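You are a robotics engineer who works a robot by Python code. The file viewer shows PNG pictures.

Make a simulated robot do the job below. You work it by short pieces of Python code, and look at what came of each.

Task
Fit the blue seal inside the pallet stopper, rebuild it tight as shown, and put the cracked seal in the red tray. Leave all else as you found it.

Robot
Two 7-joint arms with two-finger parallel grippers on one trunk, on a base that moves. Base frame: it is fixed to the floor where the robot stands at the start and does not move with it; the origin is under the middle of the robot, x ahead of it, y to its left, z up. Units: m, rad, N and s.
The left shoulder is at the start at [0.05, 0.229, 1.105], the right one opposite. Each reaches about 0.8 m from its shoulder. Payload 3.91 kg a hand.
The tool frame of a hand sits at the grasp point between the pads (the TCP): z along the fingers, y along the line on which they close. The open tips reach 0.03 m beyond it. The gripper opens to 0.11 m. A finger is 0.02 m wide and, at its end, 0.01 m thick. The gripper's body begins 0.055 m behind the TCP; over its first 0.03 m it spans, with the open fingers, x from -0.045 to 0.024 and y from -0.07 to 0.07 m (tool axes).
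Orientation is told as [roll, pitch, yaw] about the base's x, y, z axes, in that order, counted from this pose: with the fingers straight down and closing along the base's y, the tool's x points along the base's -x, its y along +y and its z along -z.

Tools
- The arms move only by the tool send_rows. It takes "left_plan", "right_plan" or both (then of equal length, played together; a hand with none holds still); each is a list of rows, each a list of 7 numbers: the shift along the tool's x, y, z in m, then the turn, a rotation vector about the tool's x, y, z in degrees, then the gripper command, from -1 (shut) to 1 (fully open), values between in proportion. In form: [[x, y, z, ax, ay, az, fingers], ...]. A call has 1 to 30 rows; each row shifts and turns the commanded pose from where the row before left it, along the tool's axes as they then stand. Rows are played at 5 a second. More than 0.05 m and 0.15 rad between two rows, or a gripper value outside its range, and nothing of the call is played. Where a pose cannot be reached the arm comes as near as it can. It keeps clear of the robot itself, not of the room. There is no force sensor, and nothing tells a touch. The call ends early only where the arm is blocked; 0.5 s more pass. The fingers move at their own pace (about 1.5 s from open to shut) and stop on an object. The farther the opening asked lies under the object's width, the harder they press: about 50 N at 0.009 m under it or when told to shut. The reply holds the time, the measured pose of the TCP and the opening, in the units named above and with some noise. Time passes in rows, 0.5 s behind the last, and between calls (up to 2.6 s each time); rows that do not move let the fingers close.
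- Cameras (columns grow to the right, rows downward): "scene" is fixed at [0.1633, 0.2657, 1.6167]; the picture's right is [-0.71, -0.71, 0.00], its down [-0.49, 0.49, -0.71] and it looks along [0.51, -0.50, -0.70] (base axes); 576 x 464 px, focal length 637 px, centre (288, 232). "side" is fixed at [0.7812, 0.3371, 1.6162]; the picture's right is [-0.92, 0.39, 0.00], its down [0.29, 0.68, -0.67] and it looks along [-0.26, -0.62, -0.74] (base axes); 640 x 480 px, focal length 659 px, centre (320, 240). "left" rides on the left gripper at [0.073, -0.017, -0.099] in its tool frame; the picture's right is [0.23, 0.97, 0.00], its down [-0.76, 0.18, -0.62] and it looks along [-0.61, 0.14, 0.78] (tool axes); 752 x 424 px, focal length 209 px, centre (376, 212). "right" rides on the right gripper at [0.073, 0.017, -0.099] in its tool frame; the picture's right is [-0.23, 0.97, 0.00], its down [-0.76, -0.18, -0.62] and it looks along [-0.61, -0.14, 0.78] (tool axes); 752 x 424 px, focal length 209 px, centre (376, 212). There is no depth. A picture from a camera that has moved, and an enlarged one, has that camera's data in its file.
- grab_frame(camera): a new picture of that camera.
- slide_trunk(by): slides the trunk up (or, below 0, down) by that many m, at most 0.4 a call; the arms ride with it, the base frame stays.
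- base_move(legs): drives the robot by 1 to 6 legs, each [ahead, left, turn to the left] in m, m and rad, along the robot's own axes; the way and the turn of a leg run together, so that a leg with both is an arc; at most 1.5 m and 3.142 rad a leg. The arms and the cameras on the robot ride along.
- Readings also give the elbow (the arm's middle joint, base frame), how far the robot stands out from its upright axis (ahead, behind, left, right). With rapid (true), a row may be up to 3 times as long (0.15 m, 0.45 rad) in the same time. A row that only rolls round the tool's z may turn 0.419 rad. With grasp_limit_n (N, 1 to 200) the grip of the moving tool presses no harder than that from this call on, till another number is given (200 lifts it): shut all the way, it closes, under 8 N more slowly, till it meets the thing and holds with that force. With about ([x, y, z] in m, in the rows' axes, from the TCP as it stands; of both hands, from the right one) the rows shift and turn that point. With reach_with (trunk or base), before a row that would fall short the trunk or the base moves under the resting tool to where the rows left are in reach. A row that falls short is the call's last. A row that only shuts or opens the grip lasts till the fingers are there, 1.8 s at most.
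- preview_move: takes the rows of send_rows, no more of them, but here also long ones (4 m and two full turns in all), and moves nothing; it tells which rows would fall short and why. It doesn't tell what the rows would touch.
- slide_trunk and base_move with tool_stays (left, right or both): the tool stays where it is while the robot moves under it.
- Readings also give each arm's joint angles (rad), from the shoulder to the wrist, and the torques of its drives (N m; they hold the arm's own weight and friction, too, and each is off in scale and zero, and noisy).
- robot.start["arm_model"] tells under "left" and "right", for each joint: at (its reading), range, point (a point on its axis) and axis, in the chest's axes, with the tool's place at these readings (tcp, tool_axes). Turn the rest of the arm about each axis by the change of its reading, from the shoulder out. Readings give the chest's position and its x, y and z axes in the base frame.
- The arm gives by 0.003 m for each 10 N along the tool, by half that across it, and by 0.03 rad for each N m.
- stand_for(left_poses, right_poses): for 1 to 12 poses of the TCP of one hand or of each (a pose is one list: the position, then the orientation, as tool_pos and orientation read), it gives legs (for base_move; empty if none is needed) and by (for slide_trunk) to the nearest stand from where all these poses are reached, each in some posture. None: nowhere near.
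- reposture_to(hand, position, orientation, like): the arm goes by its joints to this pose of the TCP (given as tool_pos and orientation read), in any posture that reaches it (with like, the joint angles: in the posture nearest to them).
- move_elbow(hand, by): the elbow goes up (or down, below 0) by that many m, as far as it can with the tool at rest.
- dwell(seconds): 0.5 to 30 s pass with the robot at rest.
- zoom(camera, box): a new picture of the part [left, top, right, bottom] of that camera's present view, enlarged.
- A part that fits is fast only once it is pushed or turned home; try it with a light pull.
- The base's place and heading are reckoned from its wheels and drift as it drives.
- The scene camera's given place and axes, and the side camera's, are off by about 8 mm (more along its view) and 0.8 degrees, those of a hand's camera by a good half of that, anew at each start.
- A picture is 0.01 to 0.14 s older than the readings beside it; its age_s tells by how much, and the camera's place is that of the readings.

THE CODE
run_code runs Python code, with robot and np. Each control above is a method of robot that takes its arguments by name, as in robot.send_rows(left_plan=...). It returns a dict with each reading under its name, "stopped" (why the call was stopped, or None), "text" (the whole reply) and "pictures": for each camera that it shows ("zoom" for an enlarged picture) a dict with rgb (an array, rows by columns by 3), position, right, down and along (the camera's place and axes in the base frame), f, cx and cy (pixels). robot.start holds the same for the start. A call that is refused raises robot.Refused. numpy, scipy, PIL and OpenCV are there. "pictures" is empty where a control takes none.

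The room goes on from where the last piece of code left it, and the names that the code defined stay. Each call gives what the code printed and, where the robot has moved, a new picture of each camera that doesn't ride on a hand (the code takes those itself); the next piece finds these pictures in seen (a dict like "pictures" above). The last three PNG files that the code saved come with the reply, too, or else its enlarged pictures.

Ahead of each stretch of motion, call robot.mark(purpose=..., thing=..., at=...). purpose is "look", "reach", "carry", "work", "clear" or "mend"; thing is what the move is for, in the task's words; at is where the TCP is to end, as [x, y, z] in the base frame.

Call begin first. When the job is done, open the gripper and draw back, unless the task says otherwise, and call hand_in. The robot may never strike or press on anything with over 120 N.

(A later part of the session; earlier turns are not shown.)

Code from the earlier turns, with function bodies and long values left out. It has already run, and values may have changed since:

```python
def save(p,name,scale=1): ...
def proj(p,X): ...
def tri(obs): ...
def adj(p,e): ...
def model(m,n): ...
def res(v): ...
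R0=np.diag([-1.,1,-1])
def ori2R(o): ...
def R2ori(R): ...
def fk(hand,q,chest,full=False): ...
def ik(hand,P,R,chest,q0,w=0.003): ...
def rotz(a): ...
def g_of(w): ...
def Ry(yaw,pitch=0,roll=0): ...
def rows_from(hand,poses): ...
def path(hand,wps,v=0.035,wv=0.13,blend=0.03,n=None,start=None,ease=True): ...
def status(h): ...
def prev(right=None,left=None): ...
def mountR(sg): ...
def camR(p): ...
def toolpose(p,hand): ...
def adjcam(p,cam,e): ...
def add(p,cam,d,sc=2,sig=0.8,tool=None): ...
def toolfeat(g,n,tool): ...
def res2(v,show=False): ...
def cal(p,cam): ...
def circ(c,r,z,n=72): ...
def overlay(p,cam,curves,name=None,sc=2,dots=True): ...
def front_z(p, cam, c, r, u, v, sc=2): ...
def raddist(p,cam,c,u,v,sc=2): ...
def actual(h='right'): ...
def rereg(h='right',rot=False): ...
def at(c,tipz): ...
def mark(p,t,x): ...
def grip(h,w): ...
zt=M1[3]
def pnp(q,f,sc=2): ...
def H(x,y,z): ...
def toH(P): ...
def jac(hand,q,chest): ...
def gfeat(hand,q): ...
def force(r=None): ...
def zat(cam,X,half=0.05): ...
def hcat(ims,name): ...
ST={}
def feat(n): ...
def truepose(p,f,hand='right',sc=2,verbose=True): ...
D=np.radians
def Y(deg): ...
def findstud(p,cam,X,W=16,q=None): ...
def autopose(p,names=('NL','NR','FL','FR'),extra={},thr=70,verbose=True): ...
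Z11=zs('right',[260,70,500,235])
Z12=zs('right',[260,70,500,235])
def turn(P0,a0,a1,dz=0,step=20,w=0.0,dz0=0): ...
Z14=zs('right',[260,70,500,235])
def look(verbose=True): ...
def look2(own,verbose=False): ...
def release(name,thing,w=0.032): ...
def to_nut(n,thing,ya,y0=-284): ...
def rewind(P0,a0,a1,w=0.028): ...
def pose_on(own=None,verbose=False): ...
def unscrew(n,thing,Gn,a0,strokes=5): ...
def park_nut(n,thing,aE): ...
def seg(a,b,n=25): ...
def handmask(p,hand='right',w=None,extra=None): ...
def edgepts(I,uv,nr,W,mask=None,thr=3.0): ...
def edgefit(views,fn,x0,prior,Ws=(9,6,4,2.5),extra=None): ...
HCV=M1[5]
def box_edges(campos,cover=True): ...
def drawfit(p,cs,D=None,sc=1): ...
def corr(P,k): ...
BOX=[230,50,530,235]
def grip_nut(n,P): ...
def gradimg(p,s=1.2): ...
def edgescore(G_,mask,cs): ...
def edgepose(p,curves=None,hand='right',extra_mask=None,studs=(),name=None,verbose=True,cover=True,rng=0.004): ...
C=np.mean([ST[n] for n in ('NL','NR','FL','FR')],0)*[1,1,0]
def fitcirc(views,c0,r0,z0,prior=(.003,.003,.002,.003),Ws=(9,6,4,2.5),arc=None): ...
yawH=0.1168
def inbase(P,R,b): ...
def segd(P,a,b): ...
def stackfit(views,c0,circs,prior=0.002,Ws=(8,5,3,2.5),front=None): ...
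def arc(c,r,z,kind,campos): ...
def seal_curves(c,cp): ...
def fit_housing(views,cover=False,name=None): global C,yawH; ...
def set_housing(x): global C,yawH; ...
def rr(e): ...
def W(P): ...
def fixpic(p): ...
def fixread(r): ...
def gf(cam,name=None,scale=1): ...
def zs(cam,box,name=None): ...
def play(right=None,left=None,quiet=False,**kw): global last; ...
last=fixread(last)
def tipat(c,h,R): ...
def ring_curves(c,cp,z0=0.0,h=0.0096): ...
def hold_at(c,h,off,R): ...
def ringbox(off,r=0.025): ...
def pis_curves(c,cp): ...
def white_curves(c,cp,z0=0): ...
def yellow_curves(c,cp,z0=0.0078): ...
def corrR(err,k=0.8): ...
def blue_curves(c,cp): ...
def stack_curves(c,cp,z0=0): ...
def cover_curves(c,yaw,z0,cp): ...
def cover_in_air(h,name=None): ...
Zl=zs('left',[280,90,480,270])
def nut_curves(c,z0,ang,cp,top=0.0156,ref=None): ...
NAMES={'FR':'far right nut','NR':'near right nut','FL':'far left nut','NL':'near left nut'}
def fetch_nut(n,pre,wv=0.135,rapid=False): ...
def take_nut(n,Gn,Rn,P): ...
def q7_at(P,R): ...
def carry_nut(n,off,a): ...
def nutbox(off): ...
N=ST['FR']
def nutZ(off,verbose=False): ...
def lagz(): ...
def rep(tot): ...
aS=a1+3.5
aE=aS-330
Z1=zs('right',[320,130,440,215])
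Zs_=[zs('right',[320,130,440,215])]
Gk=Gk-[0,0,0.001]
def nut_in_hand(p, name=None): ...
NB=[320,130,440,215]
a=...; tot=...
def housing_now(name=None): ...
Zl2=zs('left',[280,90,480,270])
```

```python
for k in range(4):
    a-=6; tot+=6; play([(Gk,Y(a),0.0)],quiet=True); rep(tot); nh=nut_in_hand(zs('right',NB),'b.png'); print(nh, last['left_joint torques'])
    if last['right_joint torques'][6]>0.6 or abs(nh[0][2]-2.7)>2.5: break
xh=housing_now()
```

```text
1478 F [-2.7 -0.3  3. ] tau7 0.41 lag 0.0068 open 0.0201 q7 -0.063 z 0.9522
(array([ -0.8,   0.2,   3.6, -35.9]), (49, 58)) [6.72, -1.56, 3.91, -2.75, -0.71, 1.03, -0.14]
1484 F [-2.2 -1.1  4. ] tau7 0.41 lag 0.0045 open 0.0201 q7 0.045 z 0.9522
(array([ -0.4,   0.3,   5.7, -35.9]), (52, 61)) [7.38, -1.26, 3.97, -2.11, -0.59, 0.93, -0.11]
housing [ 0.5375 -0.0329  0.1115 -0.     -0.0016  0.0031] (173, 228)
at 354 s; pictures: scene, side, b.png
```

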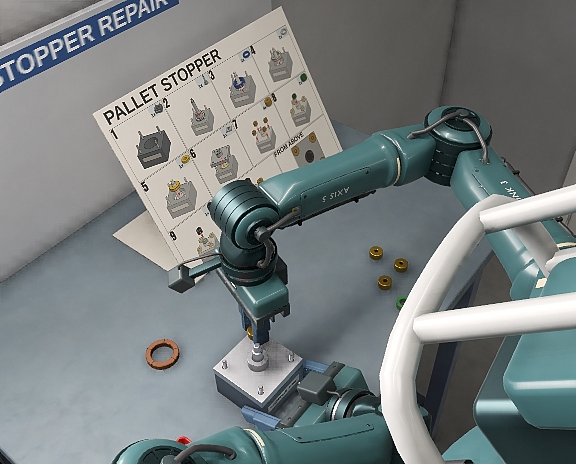

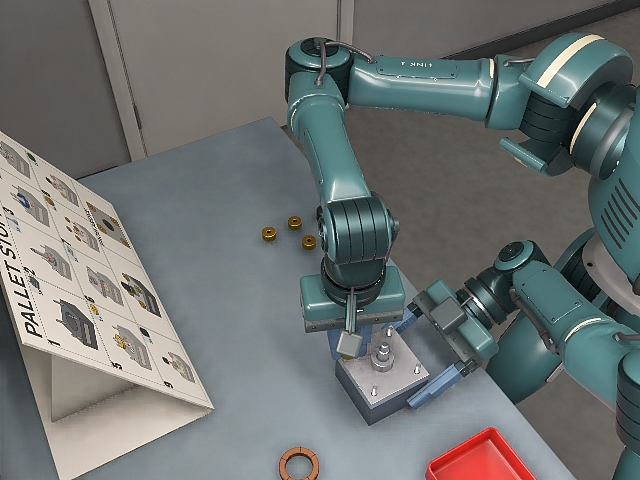

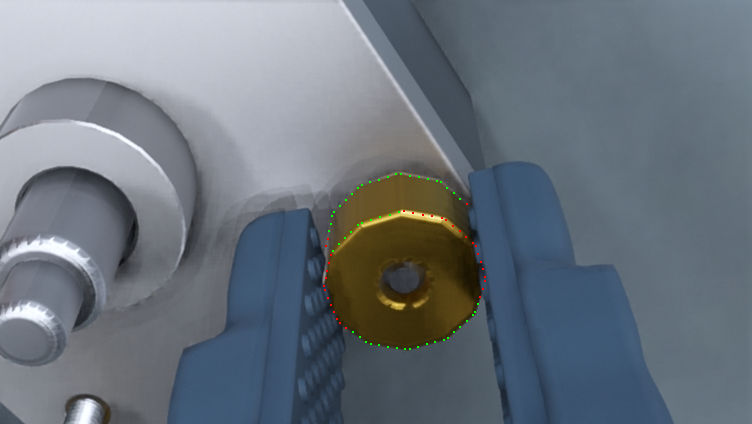

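```python
pa=5.7
for k in range(3):
    a-=7; tot+=7; play([(Gk,Y(a),0.0)],quiet=True); rep(tot); nh=nut_in_hand(zs('right',NB),'b.png'); sl=(nh[0][2]-pa+10)%30-10; pa=nh[0][2]; print(nh,'slip',sl)
    if sl>5: break
xh=housing_now()
```

```text
1490 F [2.9 1.9 2.3] tau7 0.32 lag 0.0037 open 0.0208 q7 0.168 z 0.9518
(array([  0.4,   0.2,  12.7, -35.8]), (51, 61)) slip 7.0
housing [ 0.5374 -0.0329  0.1104 -0.0002 -0.0013  0.0051] (192, 233)
at 355 s; pictures: scene, side, b.png
```

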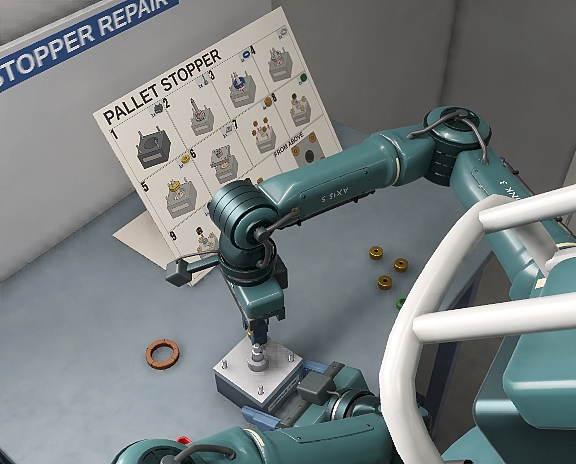

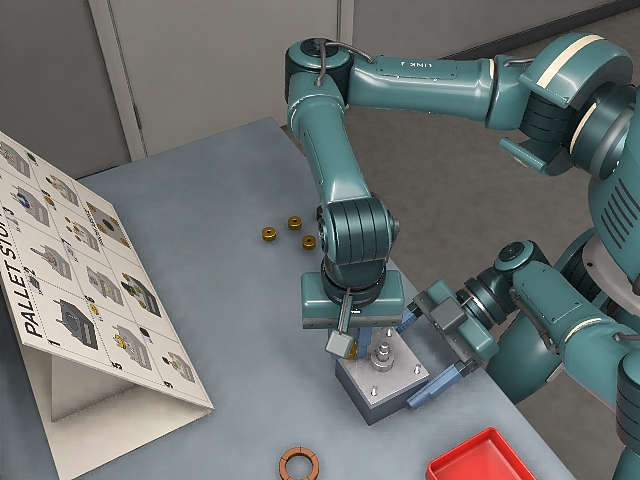

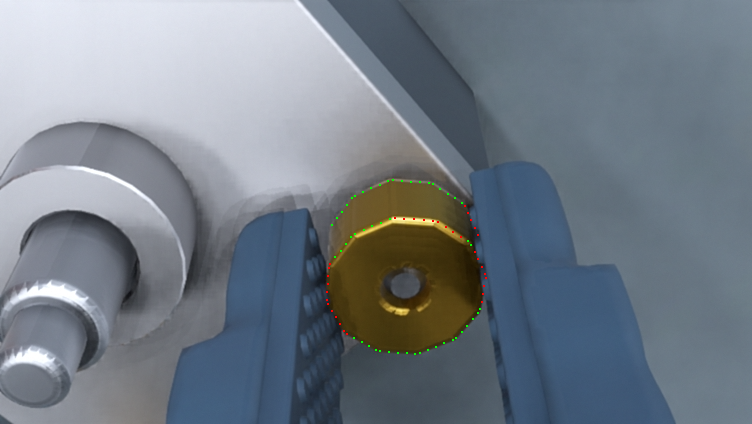

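```python
def leave_and_fetch(prev_n,n,a):
    release(prev_n+'_done',NAMES[prev_n],w=0.029)
    Np=ST[prev_n]; hi=0.116 if prev_n[1]=='L' else 0.10
    return fetch_nut(n,[(at(Np,hi),Y(a+8),0.03),(at(Np,hi)+[0.01,-0.11,0],Y(a*0.55),0.034)])
Gn,Rn,P,an=leave_and_fetch('FR','NL',a)
Zsc=zs('scene',[210,320,310,410]); Zsd=zs('side',[325,320,435,410])
hcat([overlay(Zsc,'scene',[ST[n] for n in ST],sc=1),overlay(Zsd,'side',[ST[n] for n in ST],sc=1)],'c.png')
def nut_on_stud(n,Zs_,a0=15):
    vw=[(z,None,cal(z,c)) for z,c in Zs_];best=None
    for a0 in (0,10,20):
        x0=np.r_[ST[n][:2],yawH+D(a0),0.0556]
        fn=lambda x,i:[proj(vw[i][2],c) for c in nut_curves(x[:2],zt+x[3],x[2],vw[i][2]['position'],ref=(x0[:2],x0[2]))[:-1]]
        x,inl,D_=edgefit([(v[0],None) for v in vw],fn,x0,np.array([.0005,.0005,.3,.001]),Ws=(6,4,2.5))
        if best is None or inl[0]>best[1][0]: best=(x,inl)
    x=best[0]; return n,((x[:2]-ST[n][:2])*1000).round(2),round(np.degrees(x[2]-yawH)%30,1),round(x[3]*1000,2),best[1]
print(nut_on_stud('FR',[(Zsc,'scene'),(Zsd,'side')]))
offN=take_nut('NL',Gn,Rn,P)
a1=carry_nut('NL',offN,an)
Zr=zs('right',BOX);P,R=edgepose(Zr,extra_mask=nutbox(offN),name='a.png'); print('nut-stud',((P+R@offN-ST['NL'])*1000).round(2))
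print(robot.preview_move(right_plan=[[0,0,0.018,0,0,0,-1]]+[[0,0,0,0,0,20,-1]]*16)['text'])
```

```text
t=360.0 right pos [ 0.5284 -0.2927  0.9126] err mm [-1.1  0.2 -0.3] rot err [ 0.003  0.002 -0.004] open 0.0308 
   q [ 1.44   1.634 -1.45   2.159 -1.567  1.557 -2.417] tau [ 4.26  1.92  4.97  0.73 -0.02 -0.04  0.03] chest z 1.1048
true [ 0.5292 -0.2927  0.9112] true-CMD [-0.3  0.2 -1.7] true-read [ 0.8 -0.  -1.4] rot [ 0.002  0.002 -0.003] inl (90, 106) []
('FR', array([-0.03, -0.1 ]), np.float64(16.3), np.float64(55.56), (138, 170))
true [ 0.5284 -0.2933  0.8939] true-CMD [-1.2 -0.4 -0.5] true-read [ 1.7 -1.3 -1.7] rot [ 0.003  0.002 -0.004] inl (69, 101) []
true [ 0.5285 -0.2933  0.8955] true-CMD [-1.  -0.4  1.1] true-read [ 1.1 -0.3 -1. ] rot [ 0.002  0.002 -0.004] inl (56, 76) []
nut in tool [-1.0958  0.1654 36.8703] open 0.0202
start yaw 69.37301376734747
t=365.8 right pos [ 0.5035 -0.0048  0.9729] err mm [0.7 1.9 2.6] rot err [-0.     0.002 -0.004] open 0.0202 
   q [ 1.571  0.682 -1.365  2.047 -1.473  1.756 -2.794] tau [10.87  0.42  5.63  0.28 -0.04 -0.08 -0.06] chest z 1.1026
true [ 0.5038 -0.0058  0.972 ] true-CMD [1.  0.9 1.8] true-read [ 0.3 -1.  -0.9] rot [-0.001  0.001 -0.004] inl (90, 121) []
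nut-stud [0.95 0.85 6.46]
every row is in reach
at 366 s; pictures: scene, side, c.png, b.png, a.png
```

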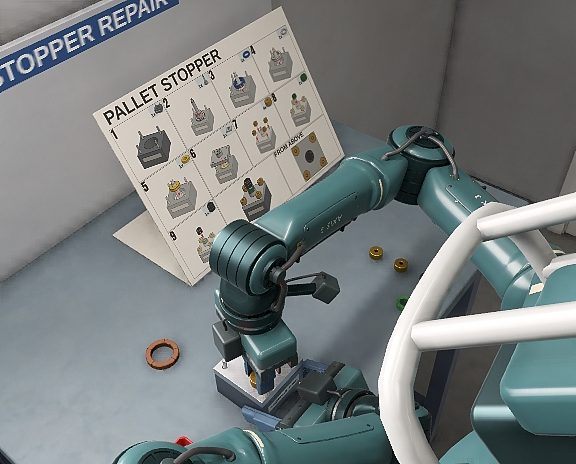

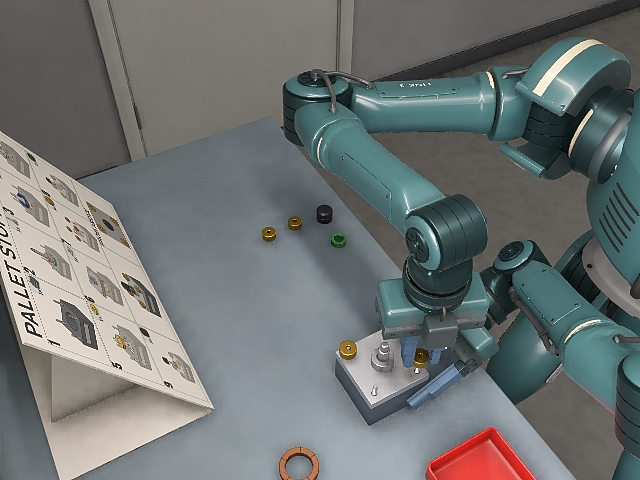

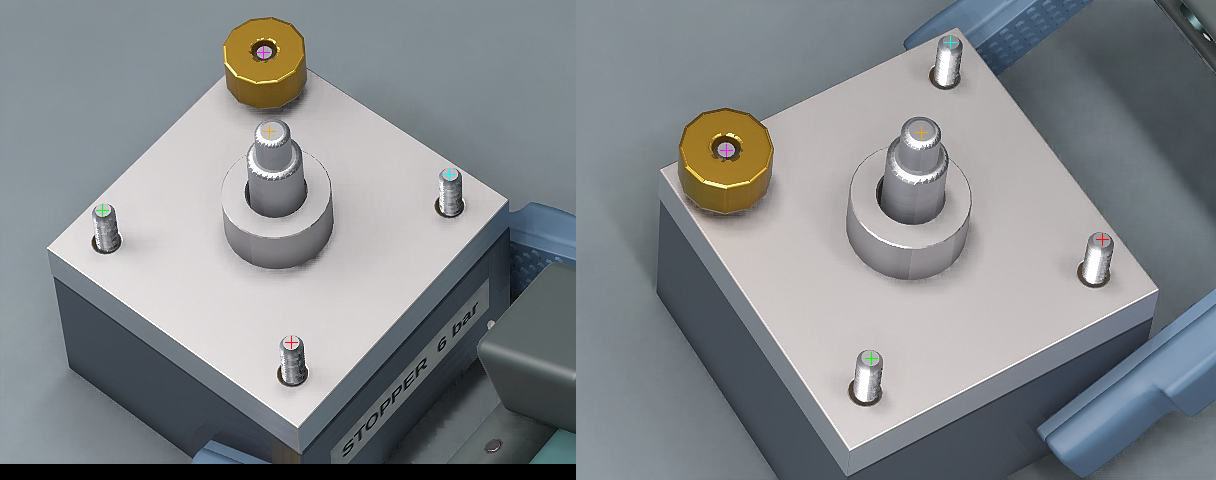

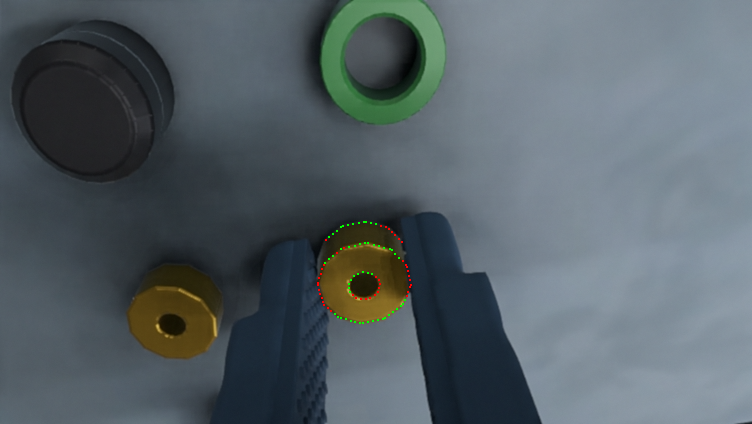

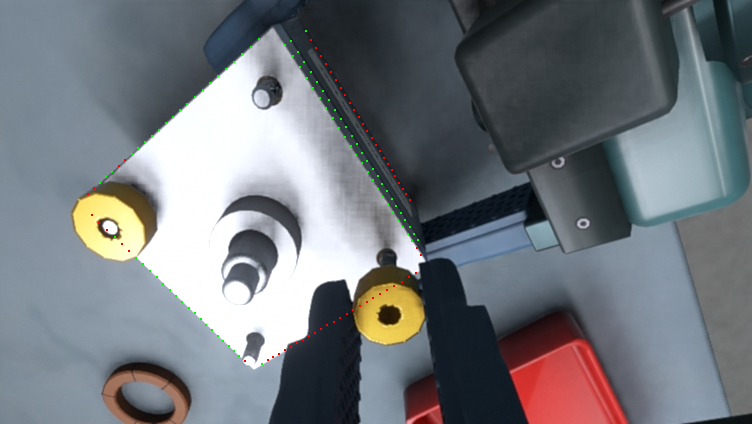

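```python
def start_nut(n,off,a1,P):
    N=ST[n]; Ra=Y(a1); corr(P,[0.6,0.6,0.7])
    mark('work',NAMES[n],hold_at(N,0.0556,off,Ra))
    play([(hold_at(N,h,off,Ra),Ra,0.0) for h in (0.073,0.0715)],quiet=True); f0=force()
    Zr=zs('right',BOX);P,R=edgepose(Zr,extra_mask=nutbox(off),verbose=False); d=P+R@off-N; print('nut-stud',(d*1000).round(2))
    assert np.abs(d[:2]).max()<0.0013
    corr(P,[0.6,0.6,0.3])
    play([(hold_at(N,h,off,Ra),Ra,0.0) for h in (0.0695,0.067,0.064,0.061,0.059,0.0578)],quiet=True); z0=nutZ(off); print(f0.round(1),force().round(1),z0)
    assert z0[2]<60.7
    aS=a1+3.5; aE=aS-330
    t=turn(np.zeros(3),a1,aE,dz=-0.001,step=22)
    play([(hold_at(N,0.0577+p[2],off,R),R,0.0) for p,R,w in t],rapid=True,quiet=True); tot=a1-aE; rep(tot); z1=nutZ(off); print(z1)
    return aS,aE,tot,z0[2]-z1[2]
aS,aE,tot,dz=start_nut('NL',offN,a1,P); print(dz)
save(zs('right',NB),'a.png')
```

```text
nut-stud [ 0.19 -0.02  2.7 ]
[-0.5 -1.6  0.2] [-1.4 -1.8  5.2] [-31.2879  30.9623  59.9706]
326 F [-3.2 -0.7  5.5] tau7 0.08 lag -0.0026 open 0.0202 q7 2.894 z 0.9554
[-31.4064  31.0027  59.2235]
0.7471310673922176
at 372 s; pictures: scene, side, a.png
```

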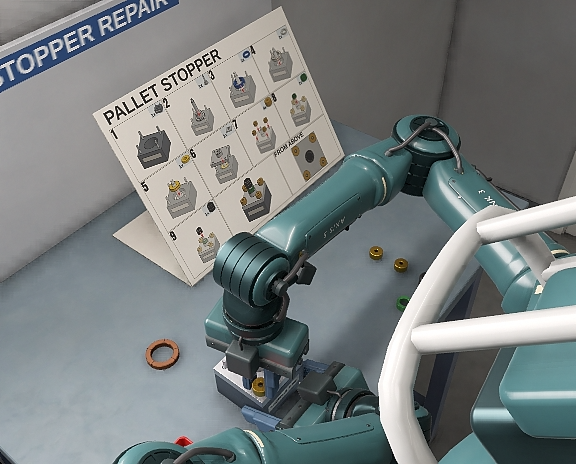

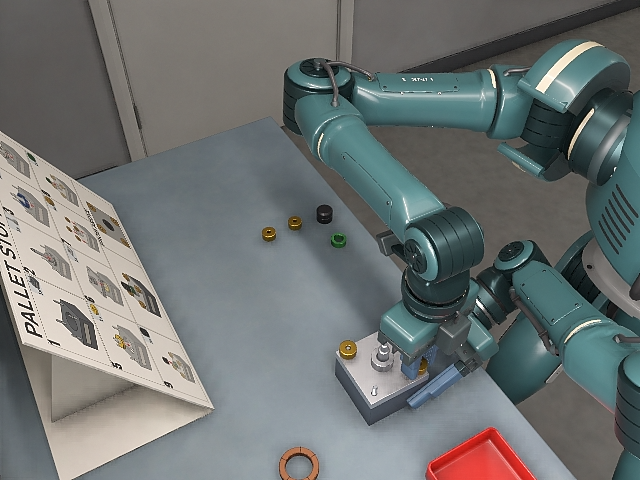

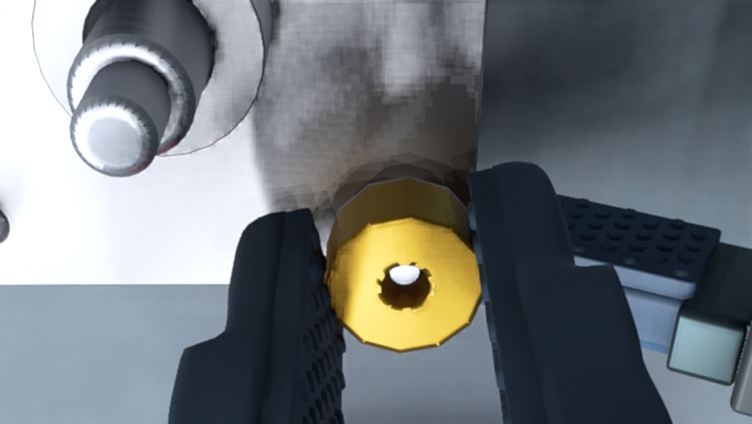

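```python
def finish_nut(n,aS,aE,tot):
    N=ST[n]
    for k in range(3):
        Gk=at(N,0.0652-tot/360*0.001)
        rewind(Gk,aE,aS); play(turn(Gk,aS,aE,dz=-0.0018,step=24),rapid=True,quiet=True); tot+=330; rep(tot)
        assert last['right_opening']>0.019
    Gk=at(N,0.0652-tot/360*0.001); rewind(Gk,aE,aS); pa=nut_in_hand(zs('right',NB))[0][2]; print('grip angle',pa)
    a=aS-(1440-tot); t=turn(Gk,aS,a,dz=-0.001,step=22); Gk=Gk-[0,0,0.001]
    t+=[(Gk,Y(a-d),0.0) for d in (9,17,24,30,35,39)]; a-=39; tot=1479
    play(t,rapid=True,quiet=True); rep(tot); nh=nut_in_hand(zs('right',NB),'b.png'); s0=(nh[0][2]-pa+8)%30-8; pa=nh[0][2]; print(nh,'slip',s0)
    for k in range(12):
        st=7 if last['right_joint torques'][6]>0.2 or s0>2 else 12
        play([(Gk,Y(a-st/2),0.0),(Gk,Y(a-st),0.0)],quiet=True); a-=st; tot+=st; rep(tot); nh=nut_in_hand(zs('right',NB),'b.png'); sl=(nh[0][2]-pa+8)%30-8; pa=nh[0][2]; print(nh,'slip',round(sl,1))
        if sl>0.65*st: break
    print('final nut angle',(a+pa)%30)
    return a
a=finish_nut('NL',aS,aE,tot)
```

```text
656 F [-2.9 -1.3  0.2] tau7 0.05 lag -0.0156 open 0.0202 q7 2.906 z 0.9531
986 F [-1.7 -0.9  0.9] tau7 0.02 lag -0.0076 open 0.0202 q7 2.908 z 0.9519
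1316 F [-1.5 -0.4 -0.7] tau7 0.01 lag -0.0096 open 0.0204 q7 2.908 z 0.9511
grip angle 1.3
1479 F [ 1.8 -1.7  3.5] tau7 0.42 lag 0.0021 open 0.0203 q7 -0.021 z 0.9526
(array([ -0.3,   0.2,   4.5, -36. ]), (46, 60)) slip 3.1999999999999993
1486 F [-1.2 -1.   3.6] tau7 0.44 lag 0.0023 open 0.0205 q7 0.098 z 0.9526
(array([ -0.1,   0.2,   7.8, -35.9]), (49, 60)) slip 3.3
1493 F [ 0.  -1.   0.6] tau7 0.27 lag 0.0075 open 0.0209 q7 0.218 z 0.9519
(array([  0.1,   0.3,  14.3, -35.8]), (48, 61)) slip 6.5
final nut angle 0.6730137673474701
at 403 s; pictures: scene, side, b.png
```

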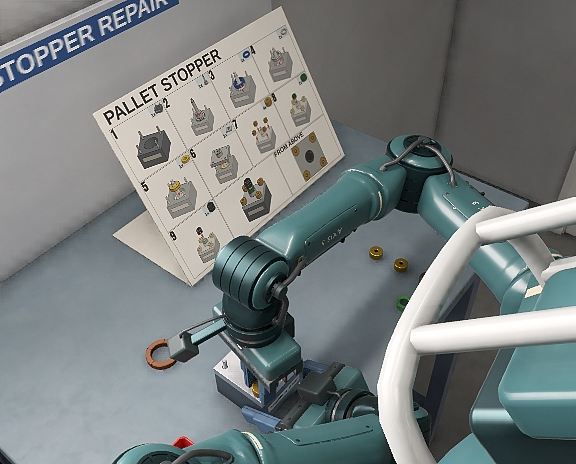

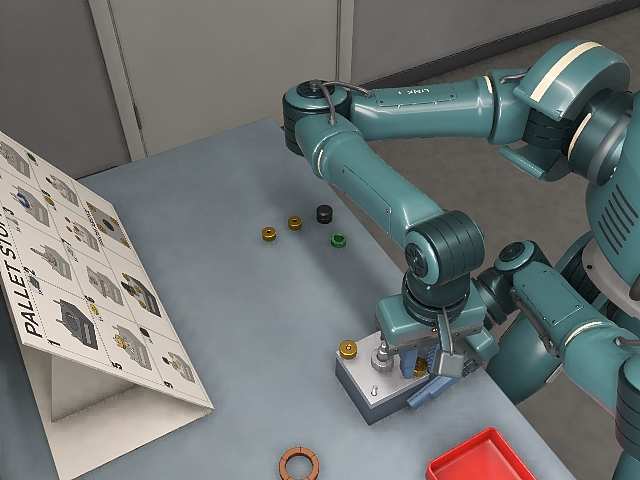

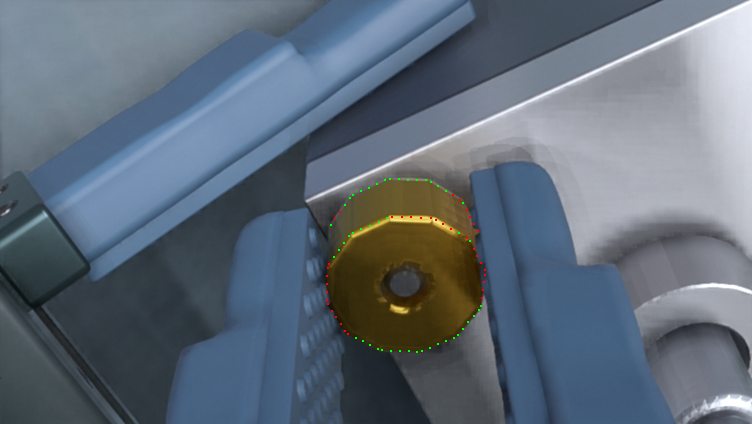

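```python
sv=last['right_opening']; last['right_opening']=0.0201
print('first loosening, nut angle in hand before/after',nut_in_hand(Z11),nut_in_hand(Z12),nut_in_hand(Z14)); last['right_opening']=sv
Gn,Rn,P,an=leave_and_fetch('NL','FL',a)
Zsc=zs('scene',[210,320,310,410]); Zsd=zs('side',[325,320,435,410])
hcat([overlay(Zsc,'scene',[ST[n] for n in ST],sc=1),overlay(Zsd,'side',[ST[n] for n in ST],sc=1)],'c.png')
print(nut_on_stud('NL',[(Zsc,'scene'),(Zsd,'side')]),nut_on_stud('FR',[(Zsc,'scene'),(Zsd,'side')]))
offN=take_nut('FL',Gn,Rn,P)
a1=carry_nut('FL',offN,an)
Zr=zs('right',BOX);P,R=edgepose(Zr,extra_mask=nutbox(offN),name='a.png'); print('nut-stud',((P+R@offN-ST['FL'])*1000).round(2))
```

```text
first loosening, nut angle in hand before/after (array([  0.2,   0.1,  -0.7, -35.4]), (48, 55)) (array([ -0.3,  -0. ,  -0.3, -34.9]), (46, 55)) (array([  0.5,   0. ,   0.9, -36.4]), (43, 55))
t=407.4 right pos [ 0.5313 -0.3384  0.9138] err mm [-3.   1.4  0.9] rot err [-0.    -0.001 -0.006] open 0.0314 
   q [ 1.344  1.731 -1.351  2.086 -1.543  1.548 -2.299] tau [ 3.64  2.76  5.39  0.93 -0.05 -0.08  0.  ] chest z 1.0976
true [ 0.5321 -0.3398  0.9108] true-CMD [-2.2  0.  -2.1] true-read [ 0.8 -1.4 -3. ] rot [-0.    -0.    -0.004] inl (86, 106) []
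('NL', array([-0.03,  0.07]), np.float64(1.5), np.float64(55.61), (125, 160)) ('FR', array([-0.17,  0.03]), np.float64(16.5), np.float64(55.58), (139, 170))
true [ 0.5339 -0.3401  0.8938] true-CMD [-0.4 -0.3 -0.6] true-read [ 1.  -0.2 -2.6] rot [-0.001 -0.002 -0.006] inl (81, 106) []
true [ 0.5334 -0.3398  0.8956] true-CMD [-0.9  0.1  1.2] true-read [-1.  -0.3 -2.4] rot [ 0.    -0.003 -0.005] inl (44, 77) []
nut in tool [-0.8417  0.0863 37.0168] open 0.02
start yaw 57.86779267927005
t=413.3 right pos [0.5647 0.0018 0.9733] err mm [0.4 1.1 2.9] rot err [ 0.005  0.001 -0.002] open 0.02 
   q [ 1.58   0.654 -1.403  1.827 -1.52   1.733 -2.793] tau [12.16 -0.28  5.76  0.07 -0.12 -0.07  0.04] chest z 1.1074
true [0.5649 0.0006 0.9722] true-CMD [ 0.5 -0.   1.8] true-read [ 0.2 -1.2 -1.1] rot [ 0.003  0.001 -0.003] inl (45, 48) []
nut-stud [0.52 0.09 6.51]
at 413 s; pictures: scene, side, c.png, b.png, a.png
```

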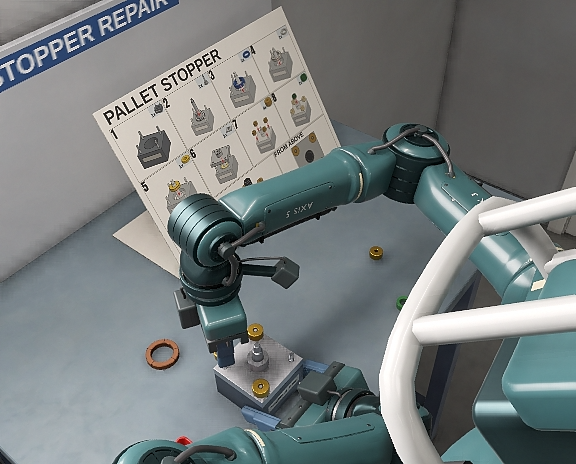

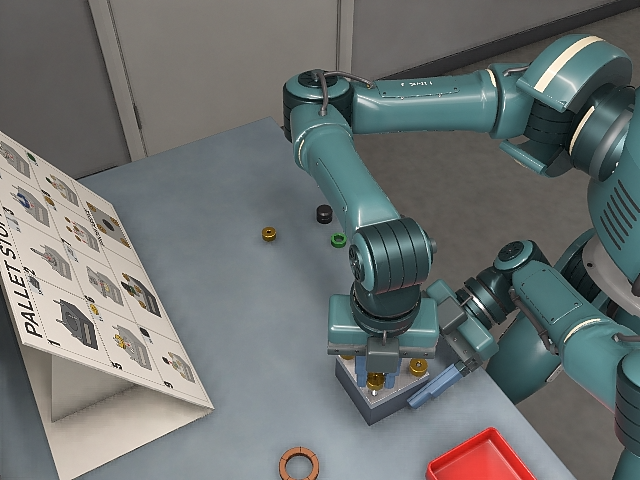

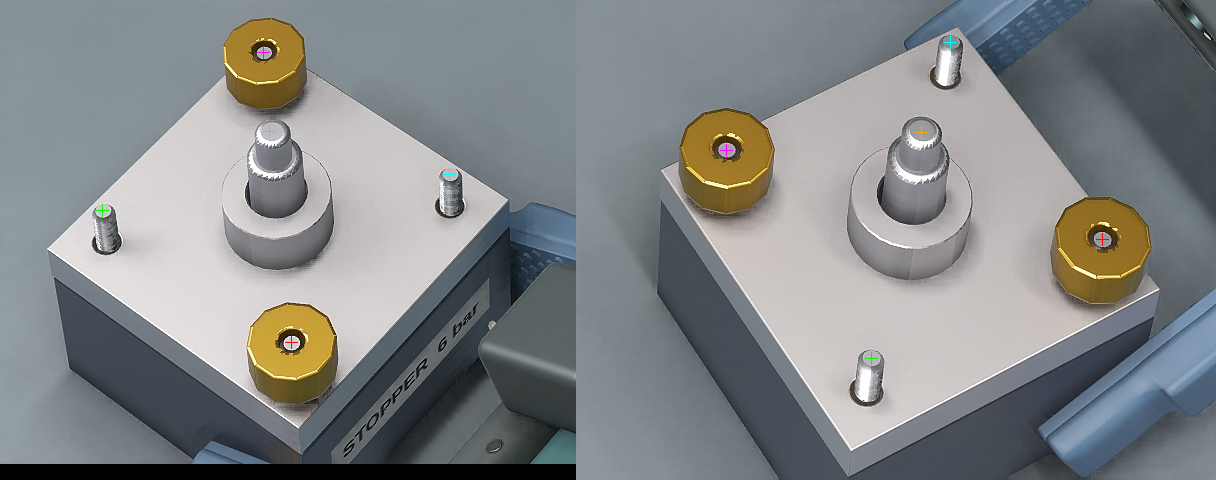

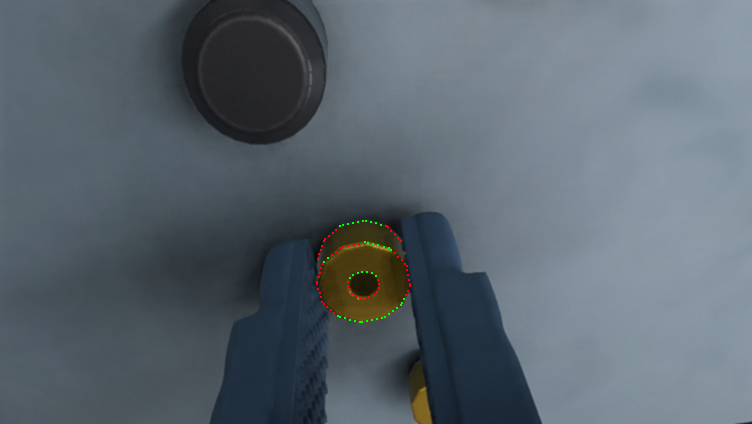

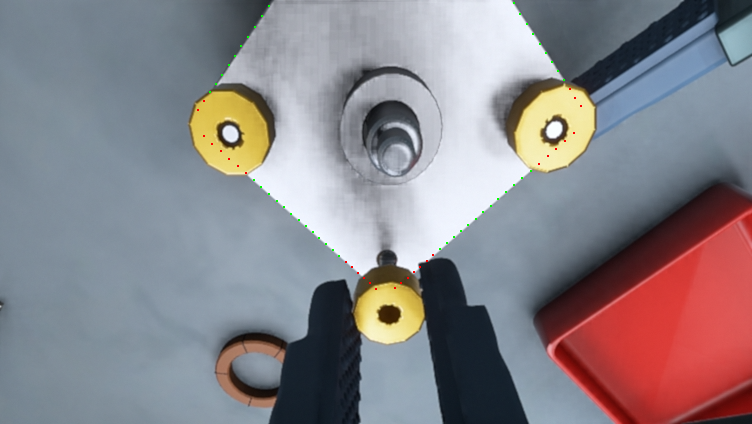

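```python
def finish_nut(n,aS,aE,tot):
    N=ST[n]
    for k in range(3):
        Gk=at(N,0.0652-tot/360*0.001)
        rewind(Gk,aE,aS); play(turn(Gk,aS,aE,dz=-0.0018,step=24),rapid=True,quiet=True); tot+=330; rep(tot)
        assert last['right_opening']>0.019
    Gk=at(N,0.0652-tot/360*0.001); rewind(Gk,aE,aS); pa=nut_in_hand(zs('right',NB))[0][2]; print('grip angle',pa)
    a=aS-(1440-tot); t=turn(Gk,aS,a,dz=-0.001,step=22); Gk=Gk-[0,0,0.001]
    t+=[(Gk,Y(a-d),0.0) for d in (9,17,24,30,35,39,43,47,51)]; a-=51; tot=1491
    play(t,rapid=True,quiet=True); rep(tot); nh=nut_in_hand(zs('right',NB),'b.png'); sl=(nh[0][2]-pa+5)%30-5; pa=nh[0][2]; print(nh,'slip',sl)
    if not(sl>8 and last['right_joint torques'][6]>0.15):
      for k in range(12):
        st=7
        play([(Gk,Y(a-st/2),0.0),(Gk,Y(a-st),0.0)],quiet=True); a-=st; tot+=st; rep(tot); nh=nut_in_hand(zs('right',NB),'b.png'); sl=(nh[0][2]-pa+8)%30-8; pa=nh[0][2]; print(nh,'slip',round(sl,1))
        if sl>0.65*st: break
    print('final nut angle',(a+pa)%30)
    return a
aS,aE,tot,dz=start_nut('FL',offN,a1,P); print(dz); save(zs('right',NB),'a.png')
assert dz>0.4
a=finish_nut('FL',aS,aE,tot)
```

```text
nut-stud [0.15 0.07 2.26]
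[-2.4 -2.1  1.6] [-6.  -2.3  6.5] [30.4879 30.7848 60.2417]
326 F [-0.6 -0.5  5.3] tau7 0.01 lag -0.0028 open 0.02 q7 2.904 z 0.9569
[30.533  30.7974 59.0024]
1.2392430571396318
656 F [0.9 6.  0.9] tau7 0.06 lag -0.0078 open 0.02 q7 2.909 z 0.9539
986 F [-1.9 -1.   1.1] tau7 -0.06 lag -0.0038 open 0.02 q7 2.906 z 0.952
1316 F [-2.4  1.7  2.6] tau7 0.09 lag -0.0078 open 0.0201 q7 2.908 z 0.9522
grip angle 3.8
1491 F [-2.1 -0.3  2.5] tau7 0.27 lag 0.0024 open 0.0207 q7 0.187 z 0.9519
(array([  0.3,   0.2,  14. , -35.8]), (51, 62)) slip 10.2
final nut angle 20.867792679270053
at 449 s; pictures: scene, side, a.png, b.png
```

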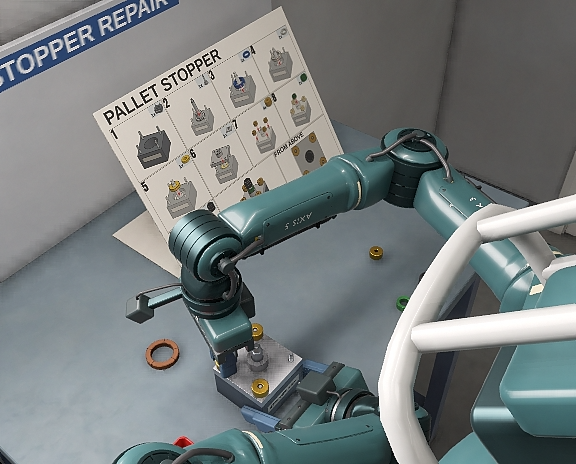

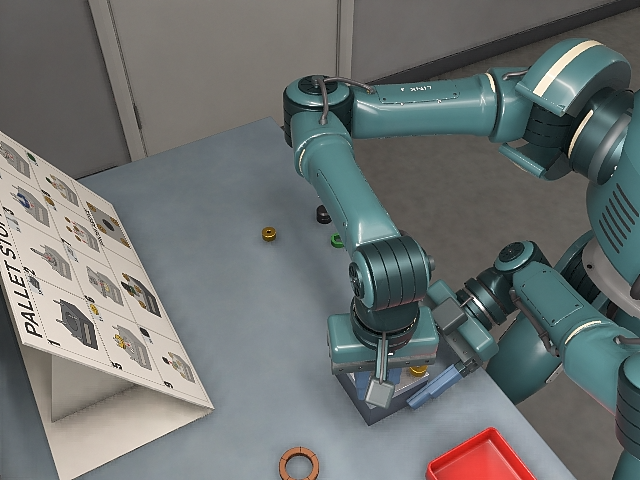

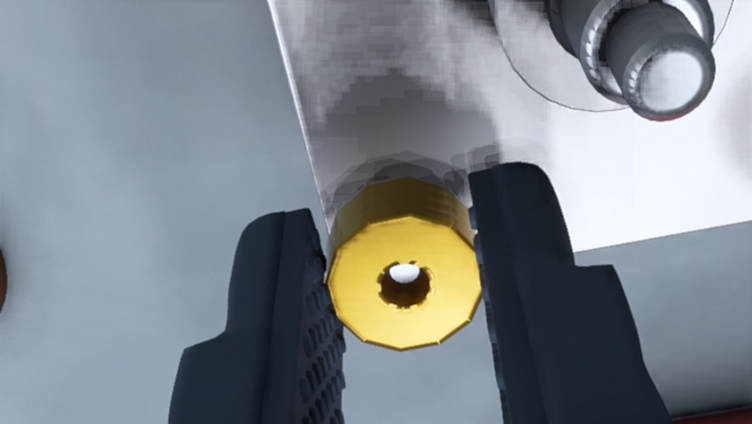

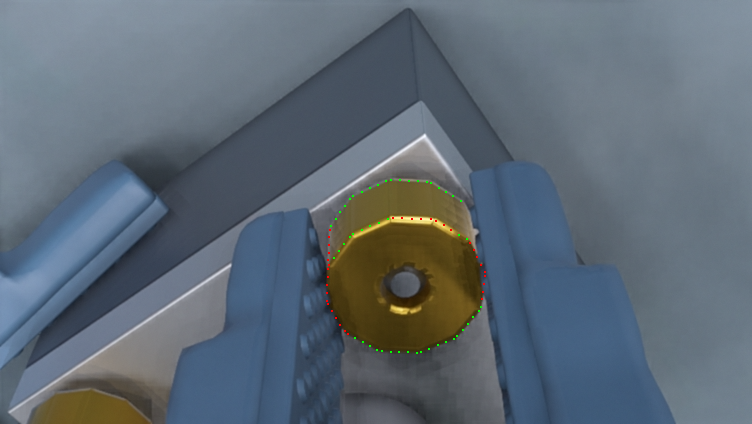

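```python
Gn,Rn,P,an=leave_and_fetch('FL','NR',a)
Zsc=zs('scene',[210,320,310,410]); Zsd=zs('side',[325,320,435,410])
hcat([overlay(Zsc,'scene',[ST[n] for n in ST],sc=1),overlay(Zsd,'side',[ST[n] for n in ST],sc=1)],'c.png')
def studs_fixed(names):
    out={}
    for n in names:
        ca,sa=findstud(Zsc,'scene',ST[n],W=10);cb,sb=findstud(Zsd,'side',ST[n],W=10)
        X,e=tri([(cal(Zsc,'scene'),*ca),(cal(Zsd,'side'),*cb)]); out[n]=X; print(n,((X-ST[n])*1000).round(2),e,round(sa),round(sb))
    return out
so=studs_fixed(['FR','NL','FL'])
xh=fit_housing([(Zsc,None,cal(Zsc,'scene')),(Zsd,None,cal(Zsd,'side'))],cover=True); print(C,yawH)
for n in ('FR','NL','FL'): print(nut_on_stud(n,[(Zsc,'scene'),(Zsd,'side')]))
```

```text
t=453.7 right pos [ 0.5791 -0.3334  0.9136] err mm [-1.3  0.2  0.7] rot err [-0.001  0.    -0.005] open 0.0303 
   q [ 1.367  1.583 -1.363  1.913 -1.566  1.573 -2.321] tau [ 5.48  2.13  5.6   0.96  0.   -0.14  0.  ] chest z 1.1023
true [ 0.58   -0.3347  0.9113] true-CMD [-0.3 -1.1 -1.6] true-read [ 0.9 -1.3 -2.3] rot [ 0.     0.    -0.005] inl (89, 106) []
FR [ 0.19 -0.02  0.07] [0.0001 0.0001] 139 125
NL [0.33 0.11 0.05] [0.0001 0.0001] 183 119
FL [ 0.33 -0.04  0.05] [0.0001 0.0001] 169 143
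housing [ 0.5376 -0.033   0.1112 -0.0003 -0.0031  0.0061] (208, 233)
[ 0.5373 -0.0329  0.    ] 0.11417414954166355
('FR', array([0.17, 0.02]), np.float64(16.7), np.float64(55.58), (137, 170))
('NL', array([0.24, 0.28]), np.float64(0.5), np.float64(55.89), (125, 160))
('FL', array([ 0.35, -0.05]), np.float64(20.9), np.float64(55.45), (134, 170))
at 454 s; pictures: scene, side, a.png, c.png
```

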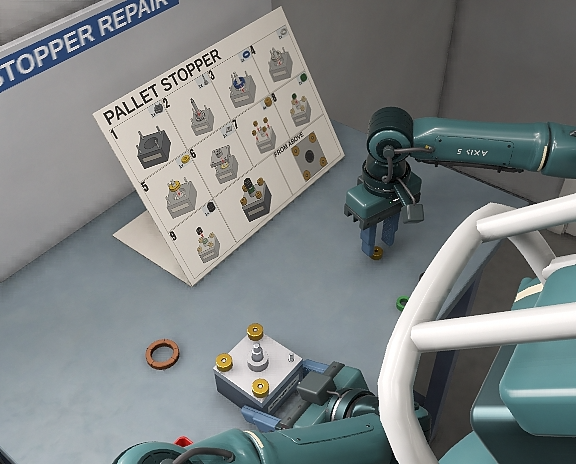

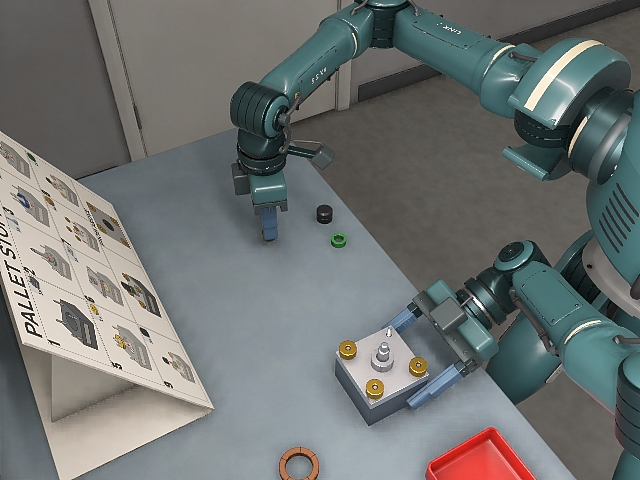

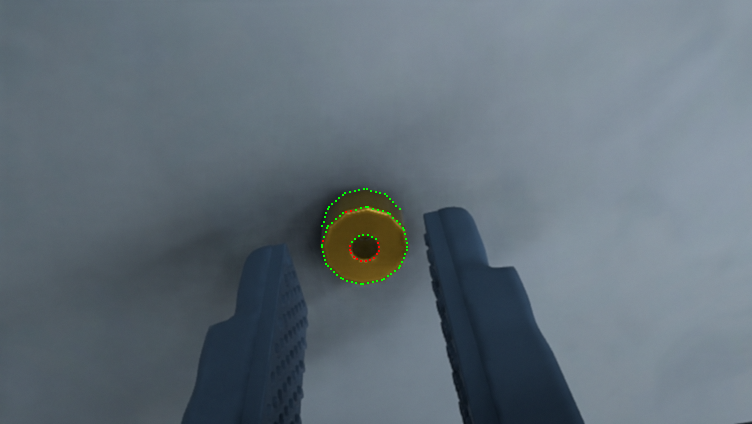

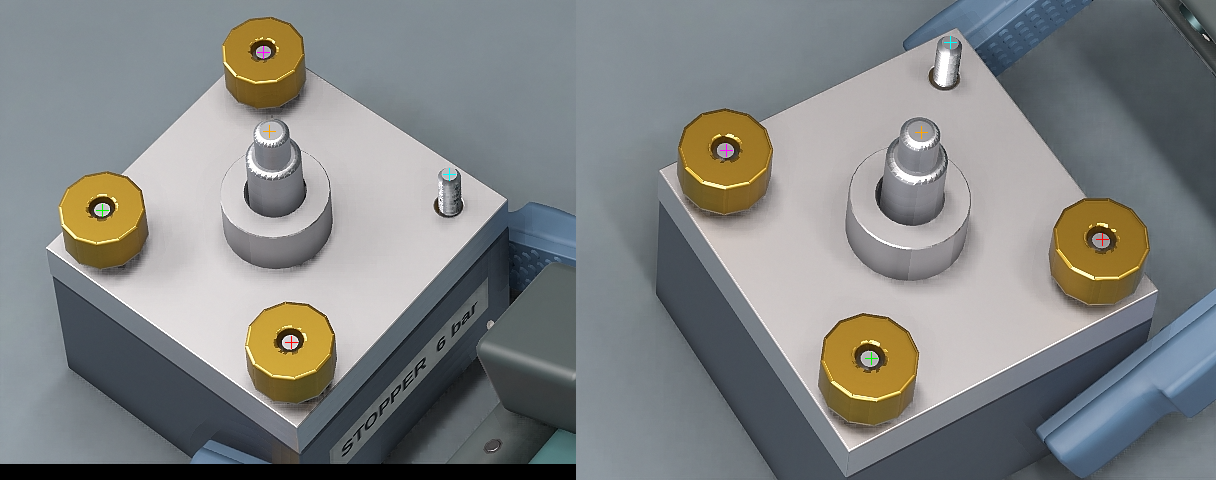

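```python
set_housing([C[0]+0.0003,C[1],yawH-0.001]); ST['rod']=ST['rod']+[0.0003,0,0]
offN=take_nut('NR',Gn,Rn,P)
a1=carry_nut('NR',offN,an)
Zr=zs('right',BOX);P,R=edgepose(Zr,extra_mask=nutbox(offN),name='a.png'); print('nut-stud',((P+R@offN-ST['NR'])*1000).round(2))
print(robot.preview_move(right_plan=[[0,0,0.018,0,0,0,-1]]+[[0,0,0,0,0,20,-1]]*16)['text'])
```

```text
true [ 0.5802 -0.3341  0.8941] true-CMD [-0.1 -0.5 -0.3] true-read [ 1.3 -1.1 -2.6] rot [ 0.001  0.003 -0.004] inl (82, 106) []
true [ 0.58   -0.3336  0.8946] true-CMD [-0.4  0.   0.2] true-read [ 1.1 -0.6 -2.2] rot [ 0.     0.003 -0.004] inl (52, 78) []
nut in tool [-0.4823  0.0673 35.9946] open 0.0201
start yaw 62.255009195429125
t=459.5 right pos [ 0.5104 -0.0668  0.9719] err mm [0.2 0.9 2.5] rot err [ 0.003 -0.    -0.009] open 0.0201 
   q [ 1.55   0.895 -1.339  2.14  -1.463  1.758 -2.786] tau [ 9.39  0.71  5.49  0.41  0.04  0.   -0.02] chest z 1.1018
true [ 0.5095 -0.0667  0.9697] true-CMD [-0.6  1.   0.4] true-read [-0.9  0.1 -2.2] rot [ 0.003 -0.    -0.009] inl (80, 90) []
nut-stud [-0.6   1.13  5.06]
every row is in reach
at 460 s; pictures: scene, side, b.png, a.png
```

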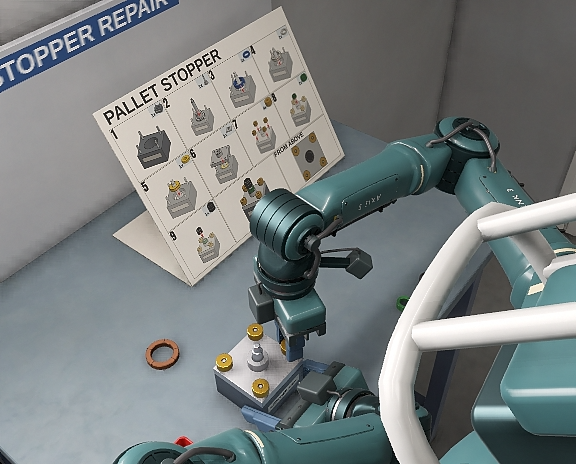

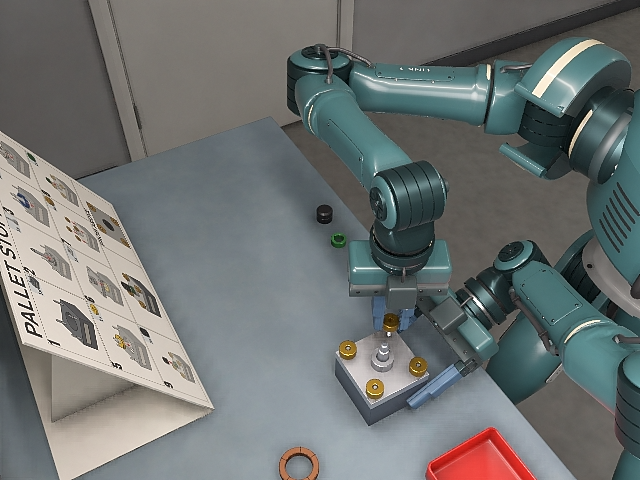

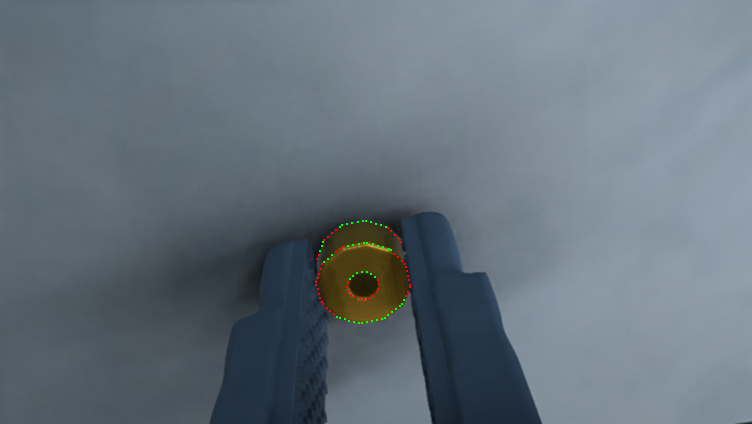

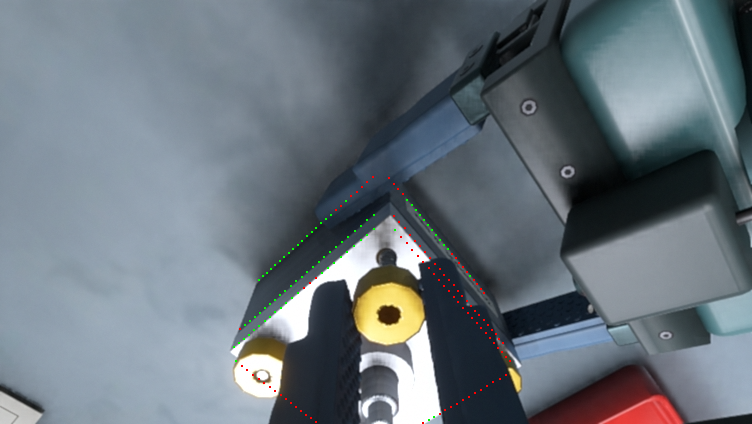

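```python
def nut_air(n,h,ang,name=None):
    N=ST[n];X=np.array([N[0],N[1],zt+h+0.005]);Za=zat('side',X,0.02);Zb=zat('scene',X,0.02);vw=[(Za,None,cal(Za,'side')),(Zb,None,cal(Zb,'scene'))]
    x0=np.r_[N[:2],yawH+D(ang),h]
    fn=lambda x,i:[proj(vw[i][2],c) for c in nut_curves(x[:2],zt+x[3],x[2],vw[i][2]['position'],ref=(x0[:2],x0[2]))]
    x,inl,D_=edgefit([(v[0],None) for v in vw],fn,x0,np.array([.0015,.0015,.03,.001]),Ws=(8,5,3,2.5))
    if name: hcat([np.asarray(drawfit(v[0],fn(x,i),D_[i],sc=2))[280:720,380:860] for i,v in enumerate(vw)],name)
    print('fixed cams: nut-stud',((x[:2]-N[:2])*1000).round(2),'h',round(x[3]*1000,1),inl); return x
x=nut_air('NR',0.0755,a1,'a.png')
P,R=edgepose(Zr,curves=box_edges(Zr['position'])+[circ(ST['NR'],0.0036,zt+HCV,24)],extra_mask=nutbox(offN),studs=['FR'],name='b.png'); print('nut-stud',((P+R@offN-ST['NR'])*1000).round(2))
```

```text
fixed cams: nut-stud [0.42 1.77] h 75.8 (53, 104)
true [ 0.5115 -0.0667  0.9704] true-CMD [1.4 1.  1. ] true-read [ 1.1  0.1 -1.5] rot [ 0.003 -0.    -0.009] inl (93, 107) ['FR']
nut-stud [1.38 1.15 5.71]
at 460 s; pictures: a.png, b.png
```

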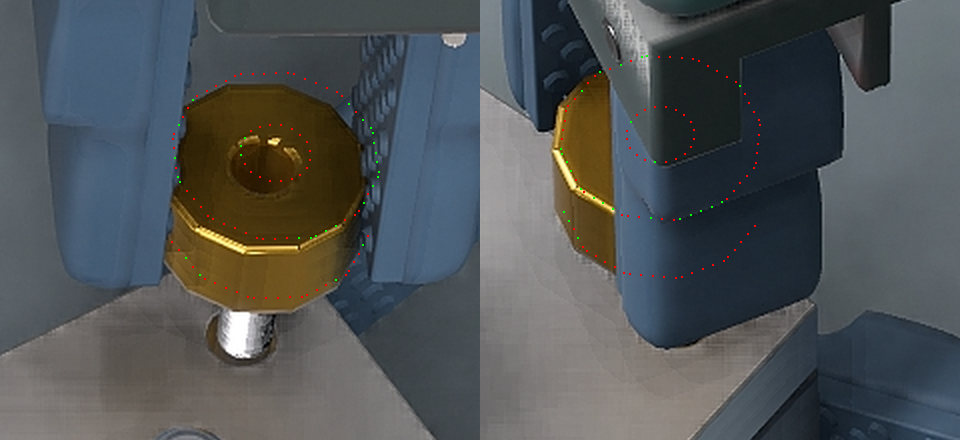

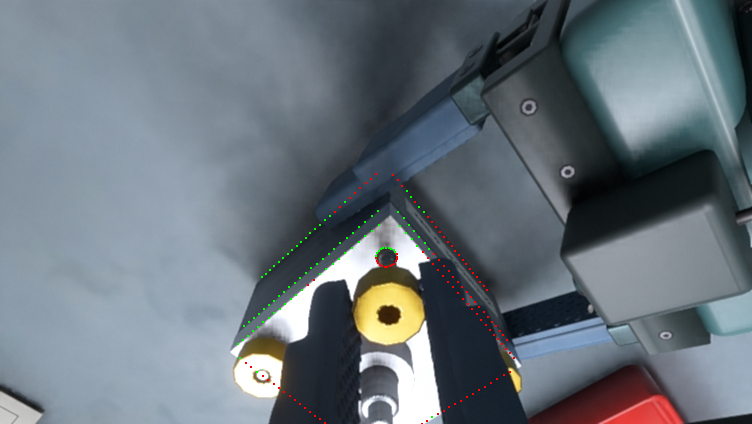

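```python
import inspect
N=ST['NR']; Ra=Y(a1); off=offN
def poseNR(name=None,verbose=True):
    global Zr
    Zr=zs('right',BOX); cp=cal(Zr,'right')['position']
    return edgepose(Zr,curves=box_edges(cp)+[circ(ST['NR'],0.0036,zt+HCV,24)],extra_mask=nutbox(off),studs=['FR'],name=name,verbose=verbose)
corr(P,[0.6,0.6,0.7])
mark('work',NAMES['NR'],hold_at(N,0.0556,off,Ra))
play([(hold_at(N,h,off,Ra),Ra,0.0) for h in (0.073,0.0715)],quiet=True); f0=force()
P,R=poseNR('a.png'); d=P+R@off-N; print('nut-stud',(d*1000).round(2),f0)
hcat([zat('side',N,0.025),zat('scene',N,0.025)],'b.png')
```

```text
true [ 0.5104 -0.0679  0.9671] true-CMD [ 0.2 -0.2  0.7] true-read [ 0.7 -0.3  0.3] rot [ 0.003  0.001 -0.01 ] inl (77, 87) ['FR']
nut-stud [ 0.21 -0.1   2.42] [-1.1045  0.1851 -0.9028]
at 460 s; pictures: scene, side, a.png, b.png
```

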